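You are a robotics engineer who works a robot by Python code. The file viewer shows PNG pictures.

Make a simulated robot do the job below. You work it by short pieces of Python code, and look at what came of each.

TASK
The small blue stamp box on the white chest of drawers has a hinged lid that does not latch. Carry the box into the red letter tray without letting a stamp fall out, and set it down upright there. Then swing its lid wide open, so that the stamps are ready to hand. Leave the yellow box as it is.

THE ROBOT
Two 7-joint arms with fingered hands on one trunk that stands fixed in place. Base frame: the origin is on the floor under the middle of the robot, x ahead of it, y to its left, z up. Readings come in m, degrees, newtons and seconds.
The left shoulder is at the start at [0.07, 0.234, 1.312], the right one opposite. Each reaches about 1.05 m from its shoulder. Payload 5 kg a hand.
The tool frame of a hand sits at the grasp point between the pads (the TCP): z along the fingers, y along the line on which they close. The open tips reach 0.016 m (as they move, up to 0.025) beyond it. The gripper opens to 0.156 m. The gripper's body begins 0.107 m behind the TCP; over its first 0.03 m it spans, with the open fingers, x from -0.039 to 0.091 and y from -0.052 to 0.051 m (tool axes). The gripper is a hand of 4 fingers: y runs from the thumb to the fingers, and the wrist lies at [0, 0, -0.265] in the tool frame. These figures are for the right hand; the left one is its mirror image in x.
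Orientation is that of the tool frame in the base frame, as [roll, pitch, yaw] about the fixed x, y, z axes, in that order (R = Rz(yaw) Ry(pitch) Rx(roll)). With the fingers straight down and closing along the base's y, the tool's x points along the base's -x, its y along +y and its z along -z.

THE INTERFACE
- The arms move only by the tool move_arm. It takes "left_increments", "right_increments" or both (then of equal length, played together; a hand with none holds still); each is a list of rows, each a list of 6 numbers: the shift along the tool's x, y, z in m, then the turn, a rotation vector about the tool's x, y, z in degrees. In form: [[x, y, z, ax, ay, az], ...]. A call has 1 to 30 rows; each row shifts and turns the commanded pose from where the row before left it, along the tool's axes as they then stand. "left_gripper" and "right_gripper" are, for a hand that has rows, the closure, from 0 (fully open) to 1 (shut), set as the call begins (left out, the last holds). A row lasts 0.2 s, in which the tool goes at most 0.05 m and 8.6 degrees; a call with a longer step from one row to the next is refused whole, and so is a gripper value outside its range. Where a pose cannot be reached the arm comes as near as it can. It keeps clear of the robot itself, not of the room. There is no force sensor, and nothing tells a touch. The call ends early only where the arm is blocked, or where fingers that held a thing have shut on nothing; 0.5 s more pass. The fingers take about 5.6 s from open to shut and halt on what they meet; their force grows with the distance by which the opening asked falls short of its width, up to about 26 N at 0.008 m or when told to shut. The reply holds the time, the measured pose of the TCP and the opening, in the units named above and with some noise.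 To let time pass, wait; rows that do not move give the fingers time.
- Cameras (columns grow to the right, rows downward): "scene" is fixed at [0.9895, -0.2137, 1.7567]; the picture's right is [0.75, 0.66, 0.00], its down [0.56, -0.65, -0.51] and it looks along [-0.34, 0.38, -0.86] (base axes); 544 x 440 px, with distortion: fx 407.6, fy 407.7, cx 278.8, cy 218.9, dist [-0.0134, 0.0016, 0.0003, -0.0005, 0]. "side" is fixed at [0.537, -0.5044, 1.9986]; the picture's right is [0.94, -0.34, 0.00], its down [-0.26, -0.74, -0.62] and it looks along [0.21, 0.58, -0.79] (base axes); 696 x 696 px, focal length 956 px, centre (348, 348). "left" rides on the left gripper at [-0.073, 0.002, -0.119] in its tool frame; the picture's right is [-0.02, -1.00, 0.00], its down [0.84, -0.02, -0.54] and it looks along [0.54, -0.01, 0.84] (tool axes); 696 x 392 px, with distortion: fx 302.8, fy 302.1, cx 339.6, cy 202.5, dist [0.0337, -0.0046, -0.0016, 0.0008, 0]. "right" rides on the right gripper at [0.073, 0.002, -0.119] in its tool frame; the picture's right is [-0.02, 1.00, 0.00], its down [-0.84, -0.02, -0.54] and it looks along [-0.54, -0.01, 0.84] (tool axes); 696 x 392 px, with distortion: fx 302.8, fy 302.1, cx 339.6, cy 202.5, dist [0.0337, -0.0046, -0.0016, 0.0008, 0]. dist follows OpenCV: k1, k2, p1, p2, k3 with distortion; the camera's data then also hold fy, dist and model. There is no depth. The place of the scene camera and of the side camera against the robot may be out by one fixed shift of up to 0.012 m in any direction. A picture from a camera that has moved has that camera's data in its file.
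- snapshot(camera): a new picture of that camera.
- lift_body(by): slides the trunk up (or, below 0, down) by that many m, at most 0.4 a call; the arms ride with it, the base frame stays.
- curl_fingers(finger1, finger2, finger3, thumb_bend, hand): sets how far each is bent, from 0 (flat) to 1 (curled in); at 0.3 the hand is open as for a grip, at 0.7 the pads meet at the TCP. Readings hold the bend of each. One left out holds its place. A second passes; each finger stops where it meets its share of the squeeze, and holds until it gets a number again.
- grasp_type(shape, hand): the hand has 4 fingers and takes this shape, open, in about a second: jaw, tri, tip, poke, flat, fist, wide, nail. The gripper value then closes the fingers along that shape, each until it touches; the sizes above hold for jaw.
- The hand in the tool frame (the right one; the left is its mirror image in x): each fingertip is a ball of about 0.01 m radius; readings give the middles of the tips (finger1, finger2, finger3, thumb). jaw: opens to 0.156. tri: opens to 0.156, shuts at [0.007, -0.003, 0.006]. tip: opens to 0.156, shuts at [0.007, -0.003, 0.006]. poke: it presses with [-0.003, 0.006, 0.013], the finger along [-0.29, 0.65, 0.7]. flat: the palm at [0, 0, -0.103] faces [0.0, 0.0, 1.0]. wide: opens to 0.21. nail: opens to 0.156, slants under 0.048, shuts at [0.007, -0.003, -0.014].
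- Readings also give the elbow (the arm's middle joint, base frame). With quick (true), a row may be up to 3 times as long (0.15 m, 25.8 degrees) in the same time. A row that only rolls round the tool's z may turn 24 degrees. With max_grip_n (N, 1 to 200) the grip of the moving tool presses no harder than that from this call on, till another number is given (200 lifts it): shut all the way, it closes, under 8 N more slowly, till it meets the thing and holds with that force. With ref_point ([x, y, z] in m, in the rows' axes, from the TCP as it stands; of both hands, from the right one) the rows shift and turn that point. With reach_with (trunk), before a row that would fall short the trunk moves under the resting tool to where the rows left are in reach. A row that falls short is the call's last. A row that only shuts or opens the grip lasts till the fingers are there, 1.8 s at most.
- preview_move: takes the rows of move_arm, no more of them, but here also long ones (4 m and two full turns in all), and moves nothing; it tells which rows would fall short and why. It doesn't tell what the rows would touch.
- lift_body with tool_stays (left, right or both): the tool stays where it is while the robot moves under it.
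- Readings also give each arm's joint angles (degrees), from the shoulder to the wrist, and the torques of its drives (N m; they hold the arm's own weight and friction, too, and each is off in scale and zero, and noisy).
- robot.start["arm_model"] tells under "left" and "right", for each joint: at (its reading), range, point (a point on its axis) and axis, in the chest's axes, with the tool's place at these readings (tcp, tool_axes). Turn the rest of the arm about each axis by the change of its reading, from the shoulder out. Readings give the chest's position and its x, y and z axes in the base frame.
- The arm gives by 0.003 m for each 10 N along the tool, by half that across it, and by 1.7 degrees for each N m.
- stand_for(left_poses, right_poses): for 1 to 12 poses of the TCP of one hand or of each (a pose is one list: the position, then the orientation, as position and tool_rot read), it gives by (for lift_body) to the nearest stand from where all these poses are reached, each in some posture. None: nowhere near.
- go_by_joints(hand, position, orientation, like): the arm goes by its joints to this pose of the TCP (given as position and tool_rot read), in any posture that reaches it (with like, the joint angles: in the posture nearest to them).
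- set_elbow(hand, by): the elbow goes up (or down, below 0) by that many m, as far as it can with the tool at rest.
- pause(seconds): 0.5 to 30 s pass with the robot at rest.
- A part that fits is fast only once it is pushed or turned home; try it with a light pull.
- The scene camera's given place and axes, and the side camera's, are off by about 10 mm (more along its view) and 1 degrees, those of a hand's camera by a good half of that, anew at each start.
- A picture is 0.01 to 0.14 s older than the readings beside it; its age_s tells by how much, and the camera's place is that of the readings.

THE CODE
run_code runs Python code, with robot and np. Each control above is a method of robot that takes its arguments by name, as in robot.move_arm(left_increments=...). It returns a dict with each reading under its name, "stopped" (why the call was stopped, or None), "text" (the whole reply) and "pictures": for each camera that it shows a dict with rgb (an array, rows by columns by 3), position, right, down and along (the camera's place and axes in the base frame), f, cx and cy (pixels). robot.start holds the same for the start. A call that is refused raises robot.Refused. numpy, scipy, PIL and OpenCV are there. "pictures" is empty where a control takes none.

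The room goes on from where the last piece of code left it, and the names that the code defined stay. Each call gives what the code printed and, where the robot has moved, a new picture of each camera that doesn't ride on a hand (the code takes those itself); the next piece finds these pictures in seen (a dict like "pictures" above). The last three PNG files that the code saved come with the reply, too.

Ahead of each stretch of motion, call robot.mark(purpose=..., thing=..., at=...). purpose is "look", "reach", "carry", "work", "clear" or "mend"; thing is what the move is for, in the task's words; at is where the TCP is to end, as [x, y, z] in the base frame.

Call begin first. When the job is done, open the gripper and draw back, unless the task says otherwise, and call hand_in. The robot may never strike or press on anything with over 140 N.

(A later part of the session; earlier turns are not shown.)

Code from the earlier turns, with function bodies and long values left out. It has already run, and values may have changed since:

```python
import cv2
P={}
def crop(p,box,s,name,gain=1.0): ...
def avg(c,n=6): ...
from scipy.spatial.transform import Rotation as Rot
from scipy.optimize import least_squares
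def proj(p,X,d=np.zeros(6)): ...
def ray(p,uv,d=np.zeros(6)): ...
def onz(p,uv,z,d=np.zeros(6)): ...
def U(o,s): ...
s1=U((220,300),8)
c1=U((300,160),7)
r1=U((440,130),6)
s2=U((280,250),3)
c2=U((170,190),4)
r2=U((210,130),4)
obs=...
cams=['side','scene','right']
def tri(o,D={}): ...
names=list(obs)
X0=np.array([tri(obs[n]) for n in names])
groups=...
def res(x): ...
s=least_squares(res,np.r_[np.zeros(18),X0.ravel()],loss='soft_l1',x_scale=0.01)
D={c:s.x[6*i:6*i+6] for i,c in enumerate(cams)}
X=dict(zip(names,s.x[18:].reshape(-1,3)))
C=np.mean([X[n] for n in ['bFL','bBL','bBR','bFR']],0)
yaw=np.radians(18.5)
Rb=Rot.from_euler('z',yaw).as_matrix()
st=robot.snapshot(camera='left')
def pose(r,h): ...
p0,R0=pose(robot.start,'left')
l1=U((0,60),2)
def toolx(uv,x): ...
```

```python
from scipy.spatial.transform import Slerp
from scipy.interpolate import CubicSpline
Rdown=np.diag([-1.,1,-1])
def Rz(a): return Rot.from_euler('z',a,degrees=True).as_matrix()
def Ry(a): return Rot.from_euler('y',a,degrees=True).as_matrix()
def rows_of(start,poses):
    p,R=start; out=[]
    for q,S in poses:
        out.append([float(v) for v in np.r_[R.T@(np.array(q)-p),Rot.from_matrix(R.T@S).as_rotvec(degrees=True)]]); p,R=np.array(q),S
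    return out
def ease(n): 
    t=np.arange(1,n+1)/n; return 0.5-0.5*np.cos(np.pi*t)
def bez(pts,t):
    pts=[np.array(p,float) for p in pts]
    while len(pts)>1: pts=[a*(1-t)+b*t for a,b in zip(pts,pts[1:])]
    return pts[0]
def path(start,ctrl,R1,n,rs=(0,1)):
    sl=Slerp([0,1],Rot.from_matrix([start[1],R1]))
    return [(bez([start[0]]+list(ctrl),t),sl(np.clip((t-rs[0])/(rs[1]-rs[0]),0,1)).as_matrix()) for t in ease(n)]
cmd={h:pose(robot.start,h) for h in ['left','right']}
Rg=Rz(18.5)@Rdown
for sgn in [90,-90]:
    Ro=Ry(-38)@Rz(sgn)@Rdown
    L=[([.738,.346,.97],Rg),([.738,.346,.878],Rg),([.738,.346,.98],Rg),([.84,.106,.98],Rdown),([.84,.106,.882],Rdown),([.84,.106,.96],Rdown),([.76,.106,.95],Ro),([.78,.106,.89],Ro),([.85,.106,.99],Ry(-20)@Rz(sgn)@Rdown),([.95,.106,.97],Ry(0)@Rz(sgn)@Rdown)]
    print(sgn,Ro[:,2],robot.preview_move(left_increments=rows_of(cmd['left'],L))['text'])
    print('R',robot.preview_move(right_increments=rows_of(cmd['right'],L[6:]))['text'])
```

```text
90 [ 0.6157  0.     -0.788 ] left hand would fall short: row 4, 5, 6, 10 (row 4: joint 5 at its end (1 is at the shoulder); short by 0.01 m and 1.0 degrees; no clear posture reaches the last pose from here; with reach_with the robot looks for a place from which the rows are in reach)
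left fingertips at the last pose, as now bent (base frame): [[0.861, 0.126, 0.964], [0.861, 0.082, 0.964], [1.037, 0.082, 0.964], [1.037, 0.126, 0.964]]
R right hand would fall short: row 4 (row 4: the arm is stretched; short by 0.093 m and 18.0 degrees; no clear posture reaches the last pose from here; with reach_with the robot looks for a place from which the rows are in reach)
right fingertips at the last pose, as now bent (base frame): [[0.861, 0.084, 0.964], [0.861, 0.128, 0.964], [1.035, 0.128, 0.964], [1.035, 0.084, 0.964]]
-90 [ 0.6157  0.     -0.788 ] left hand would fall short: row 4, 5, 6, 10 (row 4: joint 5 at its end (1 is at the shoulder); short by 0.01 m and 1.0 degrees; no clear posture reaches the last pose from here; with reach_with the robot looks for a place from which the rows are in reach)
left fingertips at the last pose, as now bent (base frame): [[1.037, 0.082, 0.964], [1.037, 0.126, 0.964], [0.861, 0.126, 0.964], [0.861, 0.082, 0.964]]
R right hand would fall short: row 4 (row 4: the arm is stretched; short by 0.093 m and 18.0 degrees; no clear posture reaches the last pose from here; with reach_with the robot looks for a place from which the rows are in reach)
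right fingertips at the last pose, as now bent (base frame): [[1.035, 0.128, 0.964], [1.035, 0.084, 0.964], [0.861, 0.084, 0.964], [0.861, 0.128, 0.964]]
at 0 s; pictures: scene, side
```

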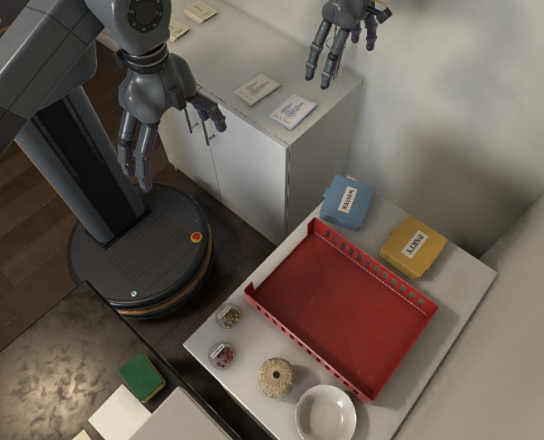

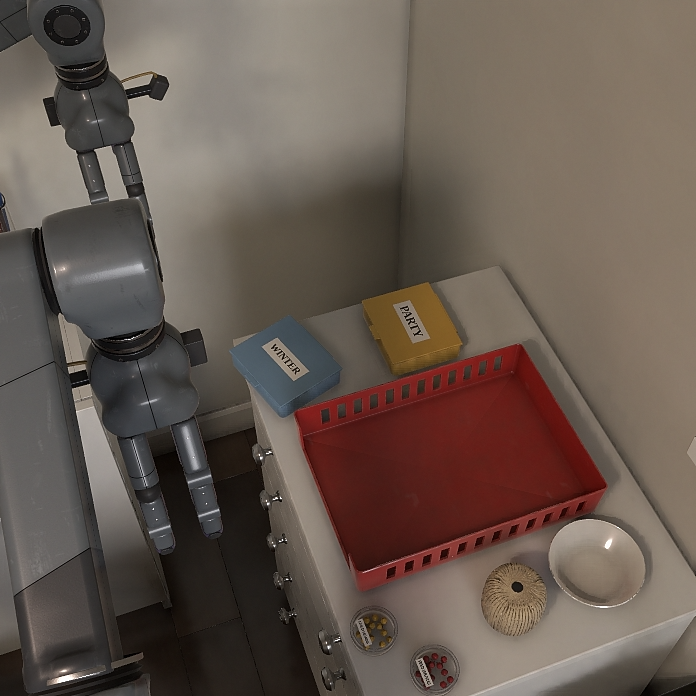

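```python
for xx in [0.80,0.81,0.82]:
    L=path(cmd['left'],[[.738,.346,1.1],[.738,.346,.95]],Rg,8)+[([.738,.346,.878],Rg),([.738,.346,.97],Rg)]
    L+=path(L[-1],[[.74,.34,1.0],[xx,.11,1.0],[xx,.11,.95]],Rdown,10)+[([xx,.11,.882],Rdown)]
    r=robot.preview_move(left_increments=rows_of(cmd['left'],L)); print(xx,r['text'])
print(r.keys())
def onx(p,uv,x,d):
    o,v=ray(p,uv,d); return o+v*(x-o[0])/v[0]
print(onx(P['scene'],c2(445,289),0.719,D['scene']),onx(P['right'],r2(700,187),0.719,D['right']),onx(P['right'],r2(700,176),0.72,D['right']),onx(P['side'],s2(140,768),0.719,D['side']))
```

```text
0.8 every row is in reach
left fingertips at the last pose, as now bent (base frame): [[0.821, 0.196, 0.876], [0.777, 0.196, 0.876], [0.777, 0.02, 0.876], [0.821, 0.02, 0.876]]
0.81 every row is in reach
left fingertips at the last pose, as now bent (base frame): [[0.831, 0.196, 0.876], [0.787, 0.196, 0.876], [0.787, 0.02, 0.876], [0.831, 0.02, 0.876]]
0.82 every row is in reach
left fingertips at the last pose, as now bent (base frame): [[0.841, 0.196, 0.876], [0.797, 0.196, 0.876], [0.797, 0.02, 0.876], [0.841, 0.02, 0.876]]
dict_keys(['stopped', 'text', 'every row is in reach', 'left fingertips at the last pose, as now bent (base frame)', 'pictures'])
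[0.719  0.105  0.8678] [0.719  0.0985 0.8697] [0.72   0.1001 0.8576] [0.719  0.1034 0.8745]
at 0 s; pictures: scene, side
```

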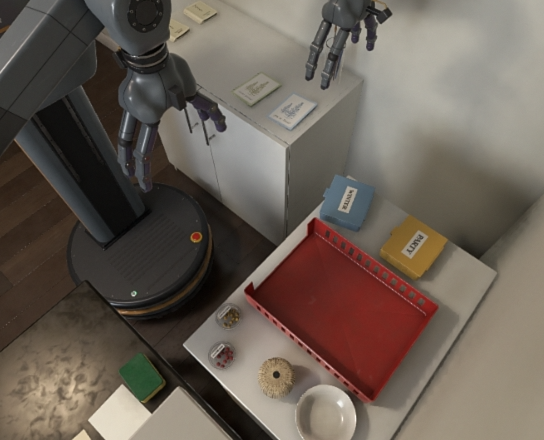

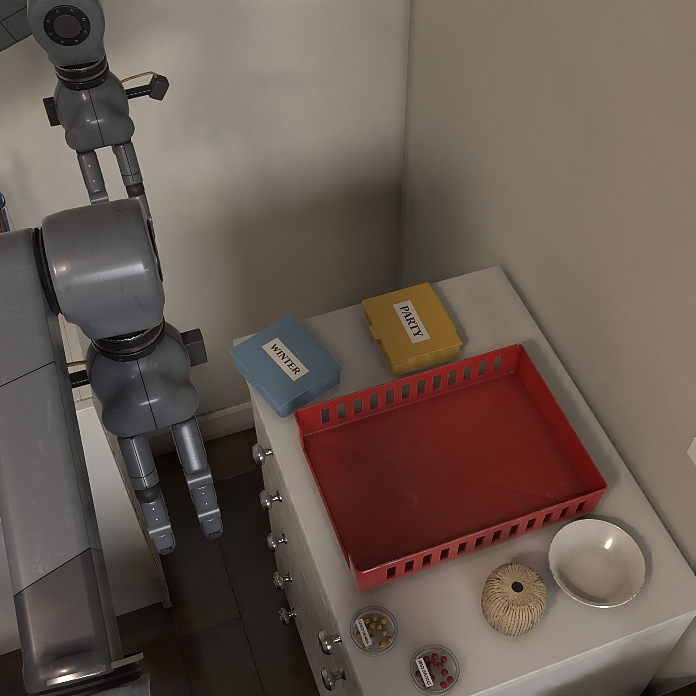

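```python
def go(h,poses,**kw):
    r=robot.move_arm(**{h+'_increments':rows_of(cmd[h],poses)},**kw)
    cmd[h]=(np.array(poses[-1][0],float),poses[-1][1])
    p,R=pose(r,h)
    print('stopped',r['stopped'],'pos',p,'err',p-cmd[h][0],'rot err',Rot.from_matrix(R@cmd[h][1].T).as_rotvec(degrees=True),'gap',r[h+'_finger_gap'])
    print('joints',r[h+'_joint angles'],'chest',r['chest position']); print('tips',r[h+'_fingertips'])
    return r
robot.mark(purpose='reach',thing='blue stamp box',at=[0.738,0.346,0.878])
r=go('left',path(cmd['left'],[[.738,.346,1.06],[.738,.346,.945]],Rg,13,rs=(0,.9)))
rA=r
A={c:avg(c) for c in ['left','side','scene']}
crop(A['left'],(0,0,696,392),2,'a.png',1.2)
crop(A['side'],(190,220,400,430),5,'b.png',1.6)
crop(A['scene'],(280,110,420,250),8,'c.png',1.3)
```

```text
stopped None pos [0.7373 0.3447 0.9452] err [-0.0007 -0.0013  0.0002] rot err [0.0629 0.1267 0.1999] gap 0.1556
joints [60.5, 40.8, -49.0, 58.3, -119.4, 94.8, -63.1] chest [0.0002, 0.001, 1.311]
tips [[-0.0224, 0.0875, 0.0066], [0.0217, 0.088, 0.0056], [0.0225, -0.0887, 0.0052], [-0.0213, -0.0885, 0.0058]]
at 3 s; pictures: scene, side, a.png, b.png, c.png
```

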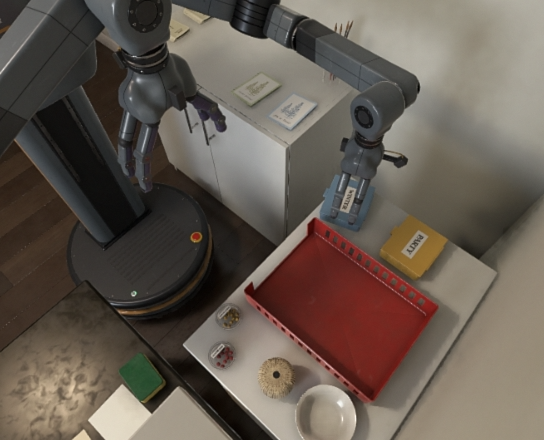

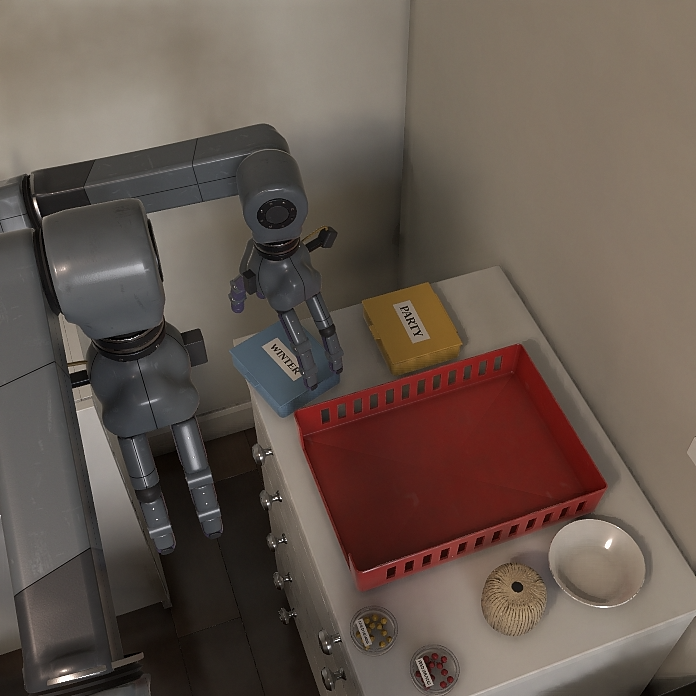

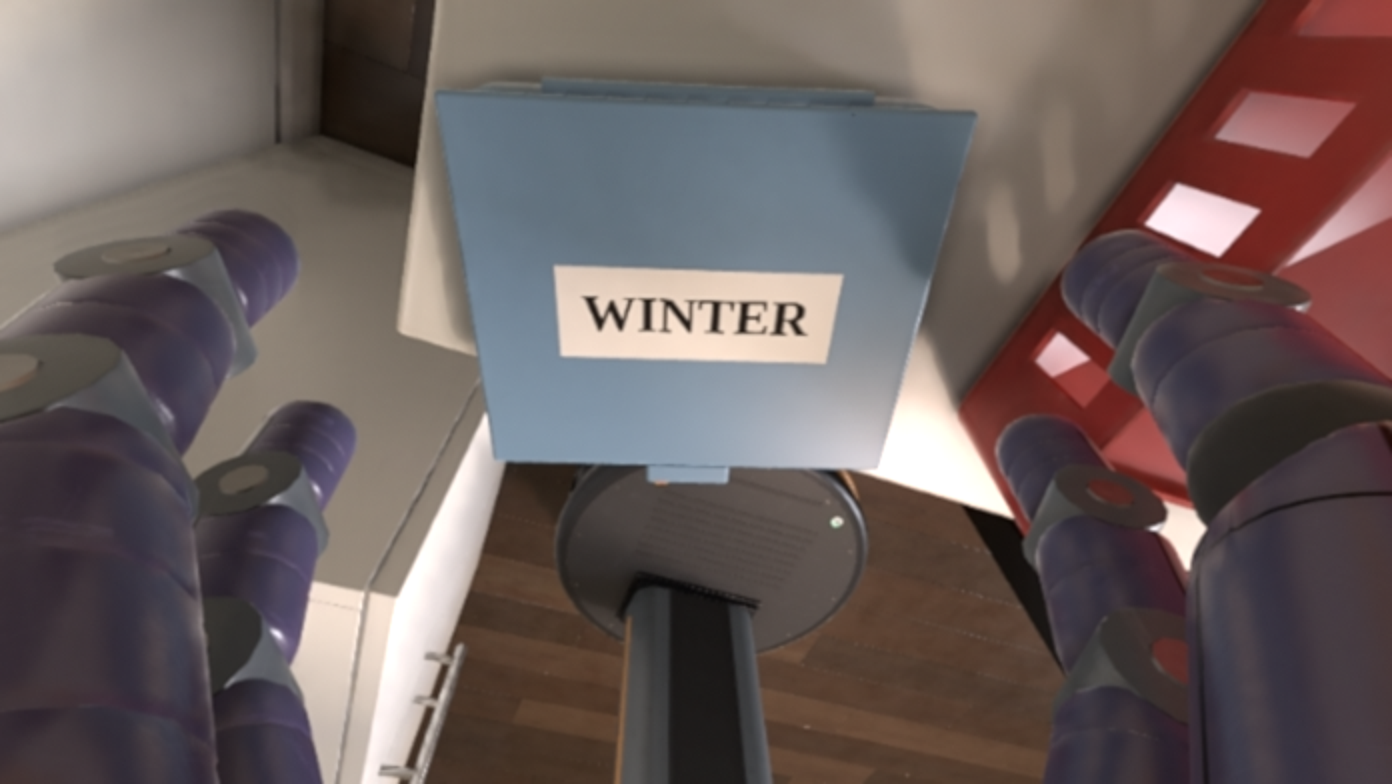

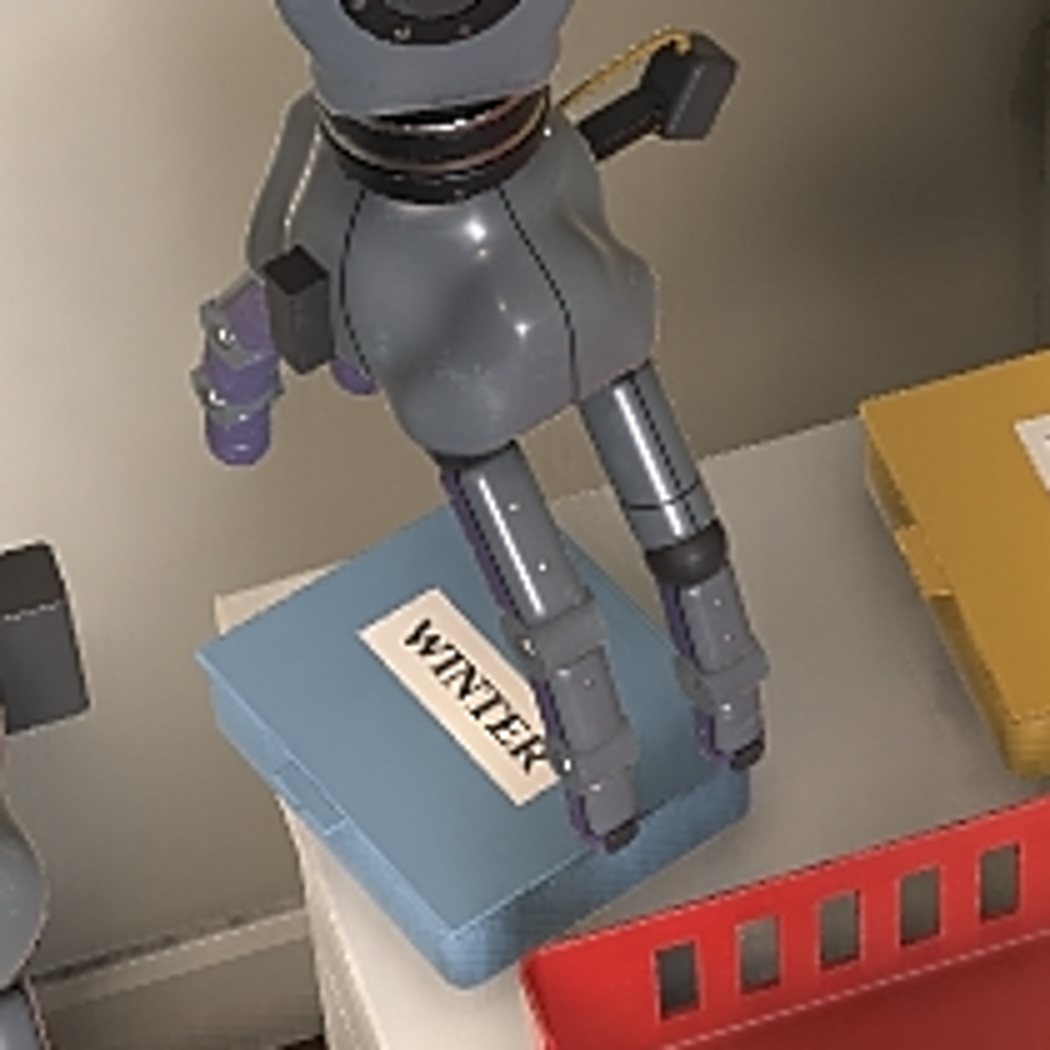

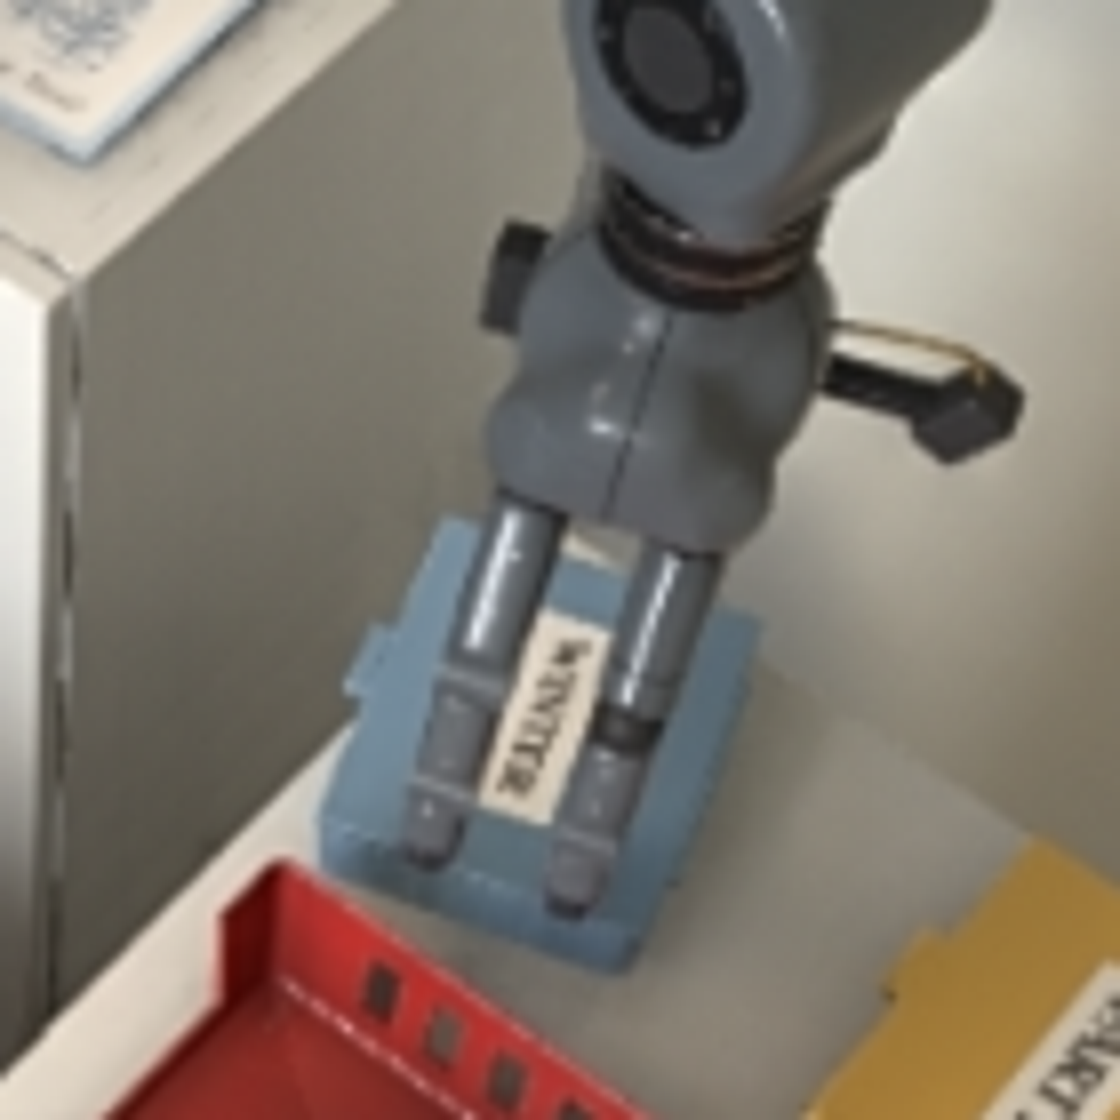

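```python
l2=U((0,0),2); s3=U((190,220),5); c3=U((280,110),8); c4=U((90,40),6); c5=U((290,0),9)
P['leftA']=A['left']
for n,uv in dict(bBL=(436,92),bBR=(977,113),bFR=(877,469),bFL=(495,460),lBL=(554,265),lBR=(843,275),lFR=(826,364),lFL=(560,356),cFL=(398,331),tFL=(959,409)).items(): obs[n]['leftA']=l2(*uv)
obs['tabL']={'side':s1(196,606),'scene':c1(186,195),'leftA':l2(648,481)}
obs['tabR']={'side':s1(281,695),'scene':c1(161,254),'leftA':l2(728,483)}
def tipsW(r,h):
    p,R=pose(r,h); return p+np.array(r[h+'_fingertips'])@R.T
tA=tipsW(rA,'left'); tL=tipsW(robot.start,'left'); tR=tipsW(robot.start,'right')
known=[('side',tA[1],s3(239,434),.8),('side',tA[2],s3(603,819),.8),('side',tA[3],s3(731,738),.8),
('scene',tA[2],c3(432,838),.7),('scene',tA[3],c3(575,886),.7),
('scene',tR[1],c4(786,516),1),('scene',tR[0],c4(684,452),1),('scene',tR[2],c4(337,880),1),('scene',tR[3],c4(235,790),1),
('scene',tL[2],c5(172,692),1),('scene',tL[3],c5(312,772),1),('scene',tL[1],c5(585,358),1),('scene',tL[0],c5(719,427),1),
('side',tR[3],(164,545),1.5),('side',tR[2],(211,529),1.5),
('leftA',tA[0],l1(236,143),5),('leftA',tA[1],l1(310,322),5),('leftA',tA[3],l1(1122,163),5),('leftA',tA[2],l1(1041,335),5)]
cams=['side','scene','right','leftA']; names=list(obs)
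def res(x):
    k=6*len(cams)
    D={c:x[6*i:6*i+6] for i,c in enumerate(cams)}; X=dict(zip(names,x[k:].reshape(-1,3)))
    r=[]
    for n in names:
        for c,uv in obs[n].items(): r+=list((proj(P[c],X[n],D[c])[0]-uv)/(0.5 if c!='leftA' else 0.8))
    for c,Xk,uv,sg in known: r+=list((proj(P[c],Xk,D[c])[0]-uv)/sg)
    for c in cams:
        sp,sr=(0.005,np.radians(.5)) if c in('right','leftA') else (0.011,np.radians(.8))
        r+=list(D[c][:3]/sp)+list(D[c][3:]/sr)
    for g in groups:
        z=np.array([X[n][2] for n in g]); r+=list((z-z.mean())/0.0005)
    return np.array(r)
X0=np.array([tri(obs[n],D) for n in names])
s=least_squares(res,np.r_[np.zeros(24),X0.ravel()],loss='soft_l1',x_scale=0.01)
D={c:s.x[6*i:6*i+6] for i,c in enumerate(cams)}; X=dict(zip(names,s.x[24:].reshape(-1,3)))
for c in cams: print(c,D[c][:3],np.degrees(D[c][3:]))
for n in names: print(n,X[n],[np.round(proj(P[c],X[n],D[c])[0]-uv,1) for c,uv in obs[n].items()])
for c,Xk,uv,sg in known: print(c,np.round(proj(P[c],Xk,D[c])[0]-uv,1))
for a,b in [('bFL','bFR'),('bBL','bBR'),('bFL','bBL'),('bFR','bBR'),('tFL','tBL'),('tFL','tFR')]:
    v=X[b]-X[a];print(a,b,np.linalg.norm(v),np.degrees(np.arctan2(v[1],v[0])))
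C=np.mean([X[n] for n in ['bFL','bBL','bBR','bFR']],0);print(C)
crop(A['left'],(200,20,510,90),4,'a.png',1.4)
```

```text
side [0.0131 0.0121 0.0013] [ 0.3288  1.1697 -0.4361]
scene [ 0.0004 -0.0051  0.0085] [0.3554 0.8358 0.0329]
right [-0.0026 -0.0009 -0.0015] [ 0.2512 -0.0592 -0.516 ]
leftA [-0.0072 -0.0001 -0.0044] [-0.5637 -0.078  -0.0955]
bFL [0.6588 0.3826 0.8972] [array([-0.1, -0.4]), array([-0. , -0.2]), array([0.4, 0. ])]
bBL [0.7639 0.416  0.8971] [array([ 1.1, -0.5]), array([-0.2,  0. ]), array([-0.1,  0.4])]
bBR [0.8034 0.293  0.8969] [array([ 0. , -0.1]), array([ 0.5, -0. ]), array([0.1, 1.3]), array([0.1, 0.5])]
bFR [0.6989 0.2597 0.8975] [array([ 0. , -0.1]), array([-0.9, -0.2]), array([-0.6,  0.3]), array([-0.6, -0.2])]
lFL [0.7052 0.3719 0.8974] [array([-0. ,  0.2]), array([0.1, 0.1]), array([-0.1, -0. ])]
lBL [0.7324 0.3804 0.8974] [array([0.1, 0.1]), array([-0.1,  0.2]), array([-0.3,  0.1])]
lBR [0.7571 0.304  0.8975] [array([-0.2, -0.1]), array([-0.5,  0. ]), array([-0.2, -0.1]), array([-0.1, -0.4])]
lFR [0.7301 0.2952 0.8975] [array([-0.3,  0.1]), array([-0.4,  0. ]), array([-0.2,  0.2]), array([-0.2, -0.4])]
yFL [0.8752 0.4048 0.8944] [array([-0.1,  0.1]), array([0.2, 0. ])]
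yBL [0.9846 0.4039 0.8944] [array([-0., -0.]), array([-0. ,  0.1])]
yBR [0.9833 0.2744 0.8942] [array([-0.6, -0. ]), array([ 0.2, -0.1]), array([-0.6,  0.9])]
yFR [0.874  0.2751 0.8944] [array([1. , 0.1]), array([-0.1, -0.7]), array([ 0.1, -0.5])]
ylBR [0.9435 0.3001 0.8944] [array([0.2, 0.1]), array([-0.1,  0. ]), array([ 0.2, -0.2])]
ylFR [0.9157 0.3005 0.8943] [array([-0.1,  0.2]), array([ 0.1, -0.1]), array([0. , 0.2])]
tFL [0.7123 0.233  0.9161] [array([ 0.1, -0.7]), array([1.8, 0.5]), array([ 1.6, -1.9]), array([15.7, 44.2])]
tBL [1.051  0.228  0.9183] [array([-0.1,  0. ]), array([0.3, 0.2]), array([-0.1, -0.4])]
tBR [ 1.0508 -0.0223  0.9183] [array([-0.1,  0. ]), array([0. , 0.5]), array([ 0.3, -0.5])]
tFR [ 0.7101 -0.0212  0.919 ] [array([0.3, 0.5]), array([0.6, 0. ]), array([ 0.4, -2.4])]
vase [ 0.8798 -0.1078  0.9285] [array([-0.2,  0.1]), array([0.1, 0.1]), array([0. , 0.2])]
cBL [1.1189 0.4248 0.8589] [array([-0.1, -0. ]), array([-0.2,  0.2]), array([0.2, 0.5])]
cFR [ 0.6727 -0.1851  0.8588] [array([ 0.4, -1.5]), array([-1. ,  0.2])]
cFL [0.6734 0.4298 0.8593] [array([-0.3,  1.1]), array([0.1, 0.4]), array([-0.3, -0.4])]
tfBL [1.0424 0.2187 0.8653] [array([ 0.1, -0.1]), array([-0.1, -0. ]), array([ 0. , -0.1])]
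tabL [0.6672 0.3311 0.8969] [array([-0.2, -0.3]), array([-0.3,  0.1]), array([ 0.2, -0.3])]
tabR [0.6762 0.3051 0.8979] [array([0.3, 0.1]), array([-0.1, -0.5]), array([-0.1,  0. ])]
side [0.1 0.7]
side [ 0.4 -0.5]
side [-0.2 -0.4]
scene [-0.3 -0.2]
scene [-0.6 -0.2]
scene [-0.7  1.1]
scene [0.1 0.6]
scene [-0.4 -1.3]
scene [0.  0.1]
scene [ 0.1 -0.8]
scene [-0. -1.]
scene [ 0.  -0.1]
scene [0.  0.1]
side [-0.4 -0.4]
side [ 0.2 -0.2]
leftA [ 6.8 -3.3]
leftA [ 1.9 -2.5]
leftA [-2.9 -2.3]
leftA [ 0.7 -2.8]
bFL bFR 0.12925458059819522 -71.93693751209368
bBL bBR 0.12917041378851085 -72.16718522807344
bFL bBL 0.11027439537967652 17.632942538748917
bFR bBR 0.10975608363023955 17.675364597876378
tFL tBL 0.3388202865887004 -0.8507741119258194
tFL tFR 0.25430107507452293 -90.48899172253952
[0.7312 0.3378 0.8972]
at 3 s; pictures: a.png
```

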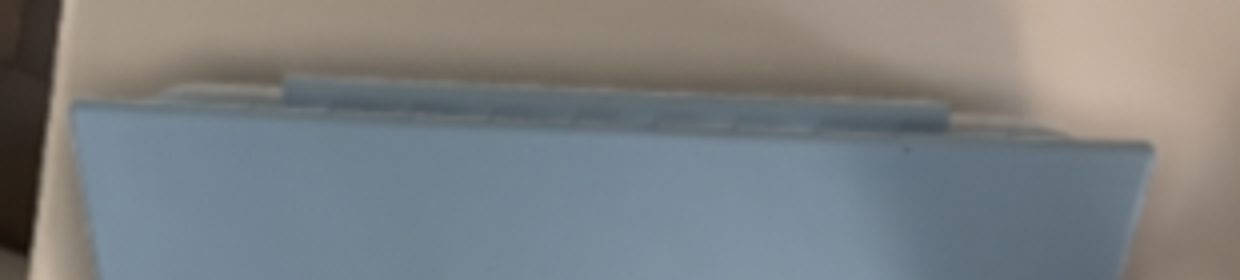

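```python
del obs['tFL']['leftA']
s=least_squares(res,s.x,loss='soft_l1',x_scale=0.01)
D={c:s.x[6*i:6*i+6] for i,c in enumerate(cams)}; X=dict(zip(names,s.x[24:].reshape(-1,3)))
for c in cams: print(c,D[c][:3],np.degrees(D[c][3:]))
for n in names: print(n,X[n],[np.round(proj(P[c],X[n],D[c])[0]-uv,1).tolist() for c,uv in obs[n].items()])
print([(c,np.round(proj(P[c],Xk,D[c])[0]-uv,1).tolist()) for c,Xk,uv,sg in known])
for a,b in [('bFL','bFR'),('bBL','bBR'),('bFL','bBL'),('bFR','bBR'),('tFL','tBL'),('tFL','tFR')]:
    v=X[b]-X[a];print(a,b,np.linalg.norm(v),np.degrees(np.arctan2(v[1],v[0])))
C=np.mean([X[n] for n in ['bFL','bBL','bBR','bFR']],0);print(C)
zt=X['cFL'][2]; Rb=Rz(18)
for uv in [s1(560,918),s1(700,830),s1(900,705),s1(440,900),s1(300,745),s1(150,570)]: print('bottom',Rb.T@(onz(P['side'],uv,zt,D['side'])-C))
for uv in [r1(252,300),r1(266,430),r1(300,197),r1(500,132)]: print('bottom r',Rb.T@(onz(P['right'],uv,zt,D['right'])-C))
l3=U((200,20),4)
print('back bottom',Rb.T@(onz(P['leftA'],l3(240,84),zt,D['leftA'])-C),'hinge',Rb.T@(onz(P['leftA'],l3(284,74),C[2]-.002,D['leftA'])-C))
print('tab',Rb.T@(X['tabL']-C),Rb.T@(X['tabR']-C))
print('tray foot',onz(P['leftA'],l2(959,409),zt,D['leftA']),onz(P['leftA'],l2(1260,5),zt,D['leftA']))
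```

```text
side [ 0.0091  0.015  -0.    ] [ 0.2212  0.8247 -0.3186]
scene [-0.0063 -0.0047  0.009 ] [ 0.3626  0.458  -0.0542]
right [-0.0045 -0.0018  0.0009] [ 0.0316 -0.3421 -0.3343]
leftA [-0.0071 -0.0015 -0.0055] [ 0.0153 -0.1041  0.0245]
bFL [0.6594 0.3825 0.8966] [[-0.1, -0.5], [-0.0, -0.1], [0.4, 0.0]]
bBL [0.764  0.4162 0.8966] [[0.9, -0.3], [-0.2, 0.1], [-0.2, 0.3]]
bBR [0.8039 0.2939 0.8963] [[-0.3, 0.0], [0.8, 0.1], [0.4, 0.5], [0.3, 0.3]]
bFR [0.7001 0.2604 0.8967] [[0.1, -0.2], [-0.5, 0.0], [-0.2, 0.2], [-0.3, 0.1]]
lFL [0.7058 0.372  0.8968] [[-0.1, 0.2], [0.2, 0.3], [-0.1, -0.0]]
lBL [0.7329 0.3805 0.8969] [[0.1, 0.2], [-0.0, 0.4], [-0.3, -0.0]]
lBR [0.7579 0.3046 0.897 ] [[-0.2, -0.1], [-0.2, 0.2], [-0.0, -0.5], [0.1, -0.5]]
lFR [0.731  0.2958 0.8969] [[-0.2, 0.1], [-0.0, 0.3], [0.0, -0.1], [-0.0, -0.3]]
yFL [0.8751 0.4033 0.8973] [[0.0, 0.1], [0.1, -0.1]]
yBL [0.9842 0.403  0.8973] [[0.1, -0.0], [-0.1, -0.1]]
yBR [0.9833 0.2738 0.8972] [[-0.5, 0.0], [0.4, -0.1], [-0.6, 0.6]]
yFR [0.874  0.2741 0.8974] [[1.0, 0.1], [-0.1, -0.8], [0.1, -0.5]]
ylBR [0.9434 0.2993 0.8974] [[0.2, 0.1], [-0.0, -0.1], [0.2, -0.3]]
ylFR [0.9156 0.2996 0.8973] [[-0.0, 0.2], [0.1, -0.2], [0.0, 0.1]]
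tFL [0.7111 0.2258 0.9261] [[-0.1, -0.2], [-0.1, 0.1], [-0.1, 0.0]]
tBL [1.0489 0.2254 0.9259] [[-0.0, -0.2], [-0.1, -0.3], [-0.5, 0.3]]
tBR [ 1.0491 -0.0233  0.9262] [[-0.1, -0.1], [-0.0, 0.2], [0.1, -0.1]]
tFR [ 0.7108 -0.0232  0.9263] [[0.5, 0.0], [-0.1, -0.0], [0.2, -1.1]]
vase [ 0.8795 -0.1083  0.9346] [[-0.2, 0.1], [-0.0, 0.2], [0.2, 0.3]]
cBL [1.1192 0.4254 0.8608] [[0.0, 0.0], [-0.0, 0.1], [0.1, 0.0]]
cFR [ 0.6747 -0.1866  0.8607] [[0.0, -0.2], [-0.2, 0.1]]
cFL [0.6746 0.4293 0.8609] [[-0.1, 0.2], [0.3, 0.2], [-0.1, 0.0]]
tfBL [1.0419 0.2177 0.87  ] [[0.2, -0.0], [-0.1, -0.2], [-0.0, -0.1]]
tabL [0.668  0.3313 0.8961] [[-0.2, -0.3], [-0.2, 0.3], [0.2, -0.1]]
tabR [0.677  0.3054 0.8969] [[0.3, 0.2], [0.1, -0.3], [-0.2, 0.1]]
[('side', [-0.1, 0.4]), ('side', [0.0, -0.2]), ('side', [-0.5, -0.0]), ('scene', [-0.3, -0.1]), ('scene', [-0.5, -0.0]), ('scene', [-0.3, 1.2]), ('scene', [0.4, 0.6]), ('scene', [-0.2, -0.8]), ('scene', [0.1, 0.4]), ('scene', [0.5, -1.1]), ('scene', [0.4, -1.1]), ('scene', [0.4, -0.5]), ('scene', [0.4, -0.1]), ('side', [-0.3, -0.2]), ('side', [0.5, 0.1]), ('leftA', [5.3, -3.0]), ('leftA', [0.3, -1.8]), ('leftA', [-0.8, 0.5]), ('leftA', [2.0, 0.6])]
bFL bFR 0.1286887648560686 -71.5938267025438
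bBL bBR 0.12862963148430115 -71.95177613926921
bFL bBL 0.10990975266398888 17.83530640533139
bFR bBR 0.10910612852829946 17.863623274553685
tFL tBL 0.3378147641494909 -0.08277155009910733
tFL tFR 0.24899991650826164 -90.06960253261096
[0.7319 0.3382 0.8966]
bottom [-0.039  -0.0621 -0.0357]
bottom [-0.0079 -0.0624 -0.0357]
bottom [ 0.0372 -0.0628 -0.0357]
bottom [-0.0536 -0.0455 -0.0357]
bottom [-0.0539 -0.0018 -0.0357]
bottom [-0.0531  0.0484 -0.0357]
bottom r [-0.0193 -0.0636 -0.0357]
bottom r [ 0.0305 -0.0638 -0.0357]
bottom r [-0.0498 -0.0475 -0.0357]
bottom r [-0.0518  0.0065 -0.0357]
back bottom [ 0.0542  0.0523 -0.0357] hinge [ 0.0589  0.0394 -0.002 ]
tab [-0.0628  0.0131 -0.0004] [-0.0623 -0.0143  0.0004]
tray foot [0.7151 0.222  0.8609] [0.8507 0.2237 0.8609]
at 3 s; pictures: none, as the robot has not moved
```

```python
cmd['left']=(cmd['left'][0]+np.array([-0.0005,-0.001,0]),cmd['left'][1])
Rg=Rz(17.9)@Rdown
robot.mark(purpose='reach',thing='blue stamp box',at=[0.732,0.338,0.886])
r=go('left',path(cmd['left'],[[.732,.3382,.93],[.732,.3382,.92],[.732,.3382,.886]],Rg,7,rs=(0,.5)))
rB=r
B={c:avg(c) for c in ['left','side','scene']}
crop(B['left'],(0,0,696,392),2,'a.png',1.2)
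crop(B['side'],(200,270,380,440),6,'b.png',1.6)
crop(B['scene'],(280,130,420,250),8,'c.png',1.3)
```

```text
stopped None pos [0.7322 0.3378 0.8851] err [ 0.0002 -0.0004 -0.0009] rot err [-0.031   0.0951  0.3   ] gap 0.1556
joints [56.6, 39.7, -50.4, 56.8, -119.8, 89.4, -63.4] chest [0.0002, 0.001, 1.311]
tips [[-0.0224, 0.0875, 0.0066], [0.0217, 0.088, 0.0056], [0.0225, -0.0887, 0.0052], [-0.0213, -0.0885, 0.0058]]
at 5 s; pictures: scene, side, a.png, b.png, c.png
```

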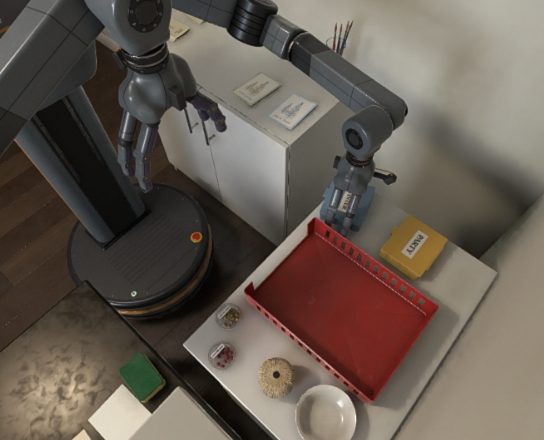

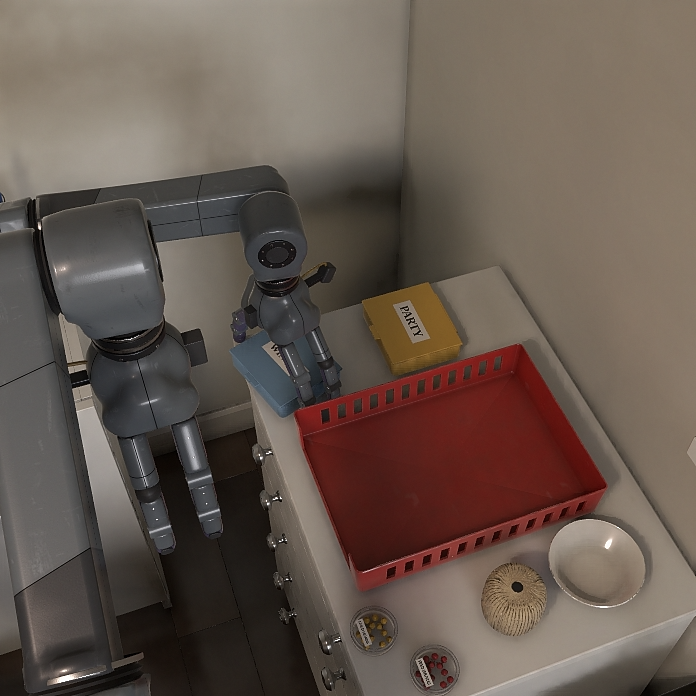

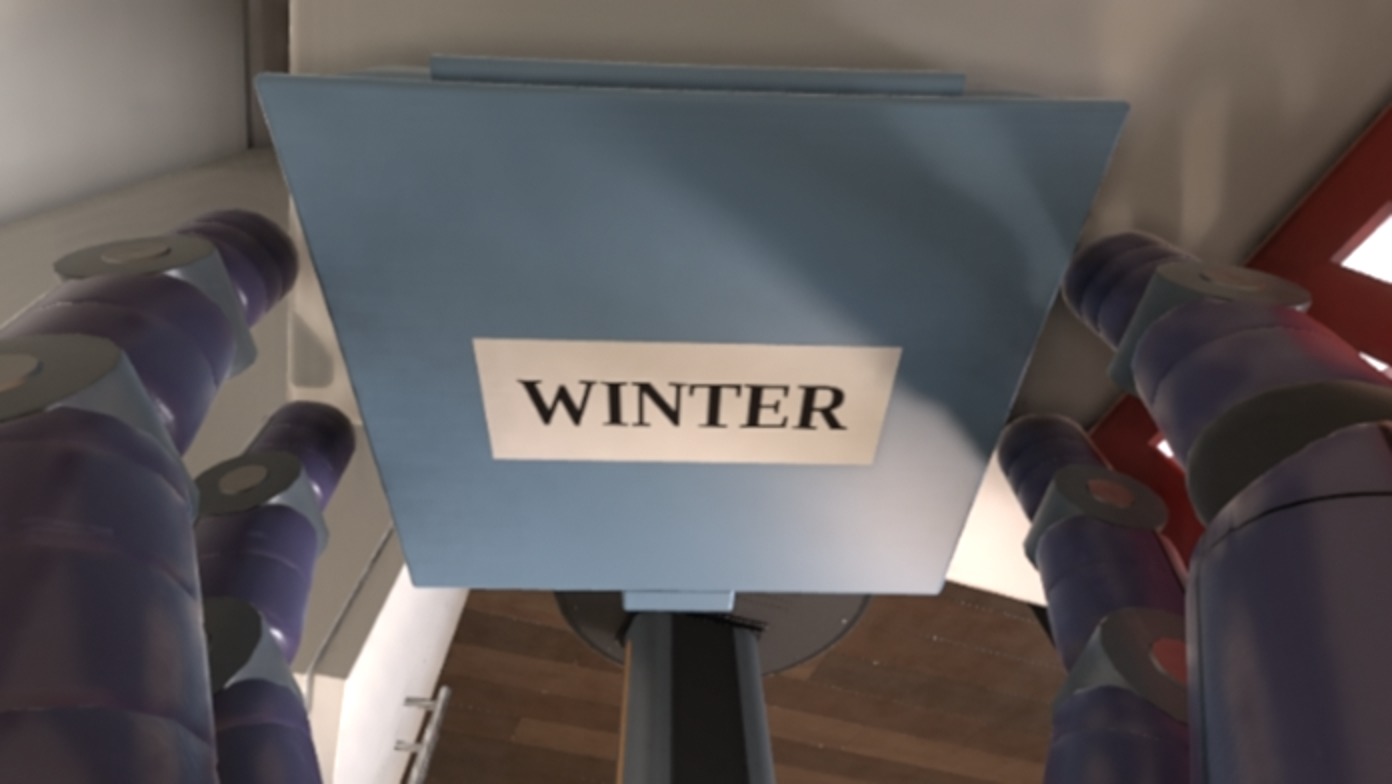

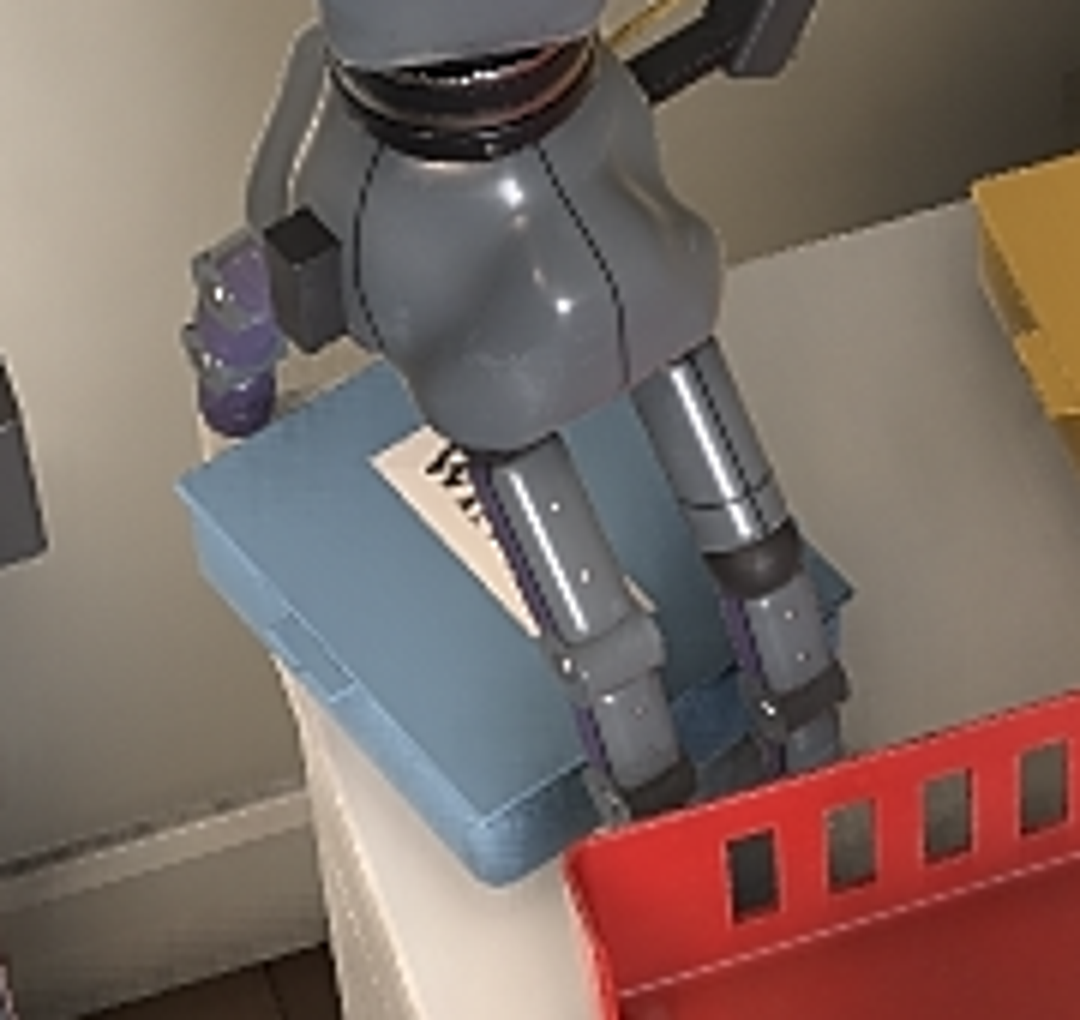

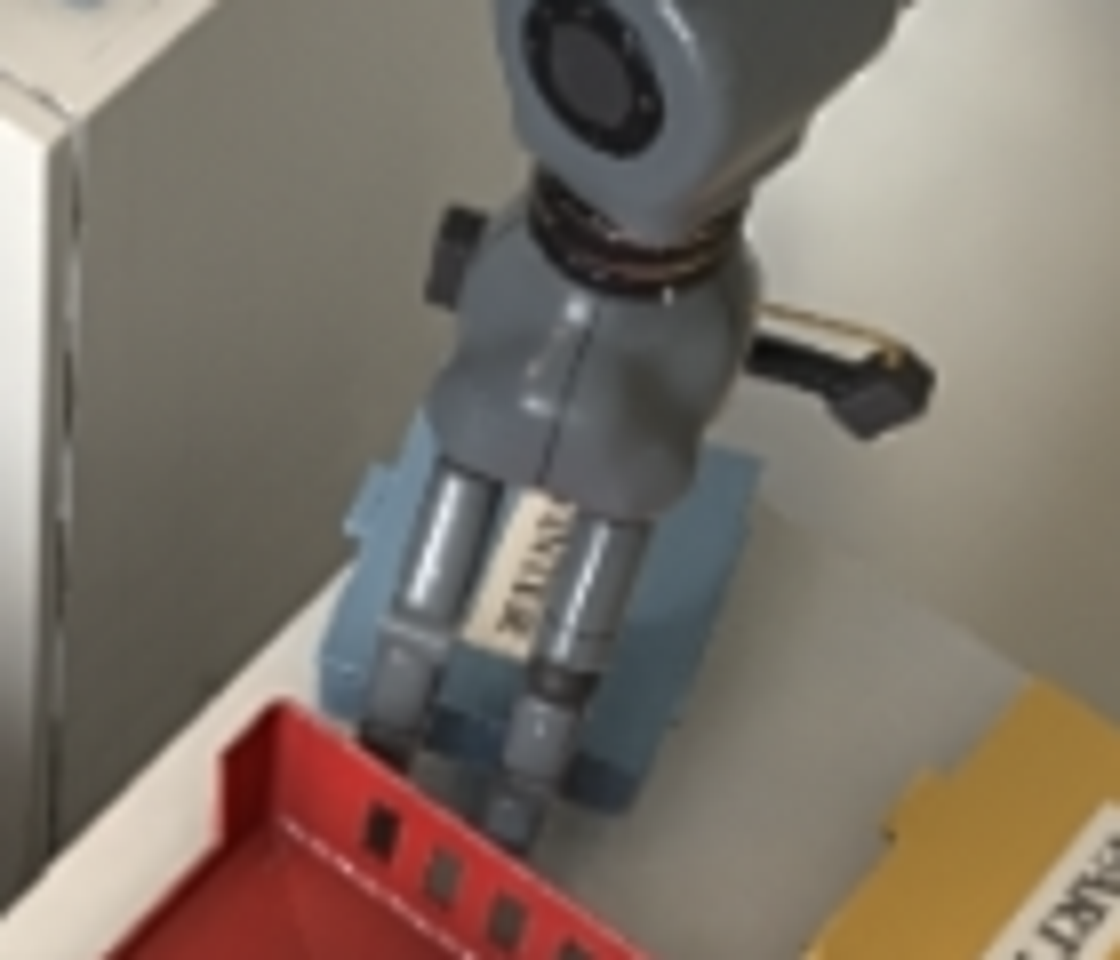

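```python
pA,RA=pose(rA,'left')
dT=np.r_[RA.T@D['leftA'][:3],RA.T@D['leftA'][3:]]
def dL(r):
    R=pose(r,'left')[1]; return np.r_[R@dT[:3],R@dT[3:]]
for n,uv in dict(bBL=(256,76),bBR=(1130,104),bFR=(941,595),bFL=(413,585),lBL=(473,338),lBR=(902,347)).items():
    print(n,proj(B['left'],X[n],dL(rB))[0]*2-uv)
r=go('left',[cmd['left']],left_gripper=1.0,max_grip_n=14)
print(r['text'])
rC=r
Cc={c:avg(c,3) for c in ['left','side']}
crop(Cc['left'],(0,0,696,392),2,'a.png',1.3)
crop(Cc['side'],(200,270,380,440),6,'b.png',1.6)
```

```text
bBL [-2.353  14.9712]
bBR [-11.157   12.8189]
bFR [-10.6754   3.2259]
bFL [-0.923   5.2884]
lBL [-5.6236  6.3243]
lBR [-7.6352  6.7354]
stopped None pos [0.7318 0.3376 0.885 ] err [-0.0002 -0.0006 -0.001 ] rot err [-0.0307  0.0952 -0.1   ] gap 0.1252
joints [56.6, 39.8, -50.5, 57.0, -119.7, 89.4, -63.7] chest [0.0004, 0.0011, 1.311]
tips [[-0.0221, 0.0716, 0.007], [0.0226, 0.0707, 0.0073], [0.022, -0.0721, 0.0073], [-0.022, -0.0725, 0.0063]]
t: 7.4
left_position: [0.7318, 0.3376, 0.885]
left_tool_rot: [180.0, -0.1, -162.2]
left_finger_gap: 0.1252
left_shape: jaw
left_bend: [0.38, 0.38, 0.38, 0.38]
left_fingertips: [[-0.0221, 0.0716, 0.007], [0.0226, 0.0707, 0.0073], [0.022, -0.0721, 0.0073], [-0.022, -0.0725, 0.0063]]
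left_joint angles: [56.6, 39.8, -50.5, 57.0, -119.7, 89.4, -63.7]
left_joint torques: [28.94, 4.68, 12.9, 6.67, 1.34, 0.05, -0.07]
left_elbow: [0.3223, 0.441, 1.1731]
right_position: [0.5351, 0.0226, 1.2242]
right_tool_rot: [-180.0, 0.1, -180.0]
right_finger_gap: 0.1559
right_shape: jaw
right_bend: [0.3, 0.3, 0.3, 0.3]
right_fingertips: [[0.0214, 0.0873, 0.0057], [-0.0218, 0.0872, 0.0059], [-0.0219, -0.0867, 0.006], [0.0223, -0.0868, 0.006]]
right_joint angles: [86.7, 24.0, -63.0, 108.9, 95.7, -115.2, -4.6]
right_joint torques: [23.8, -0.51, 14.16, -1.43, -0.66, 0.48, -0.29]
right_elbow: [0.404, -0.3495, 1.3046]
left joints allow a turn about the tool's z of: [110.0, -250.0]
trunk travel left (down, up): [-0.698, 0.242]
chest position: [0.0004, 0.0011, 1.311]
chest axes: [[1.0, 0.0, -0.0003], [0.0, 1.0, -0.0002], [0.0003, 0.0002, 1.0]]
at 7 s; pictures: scene, side, a.png, b.png
```

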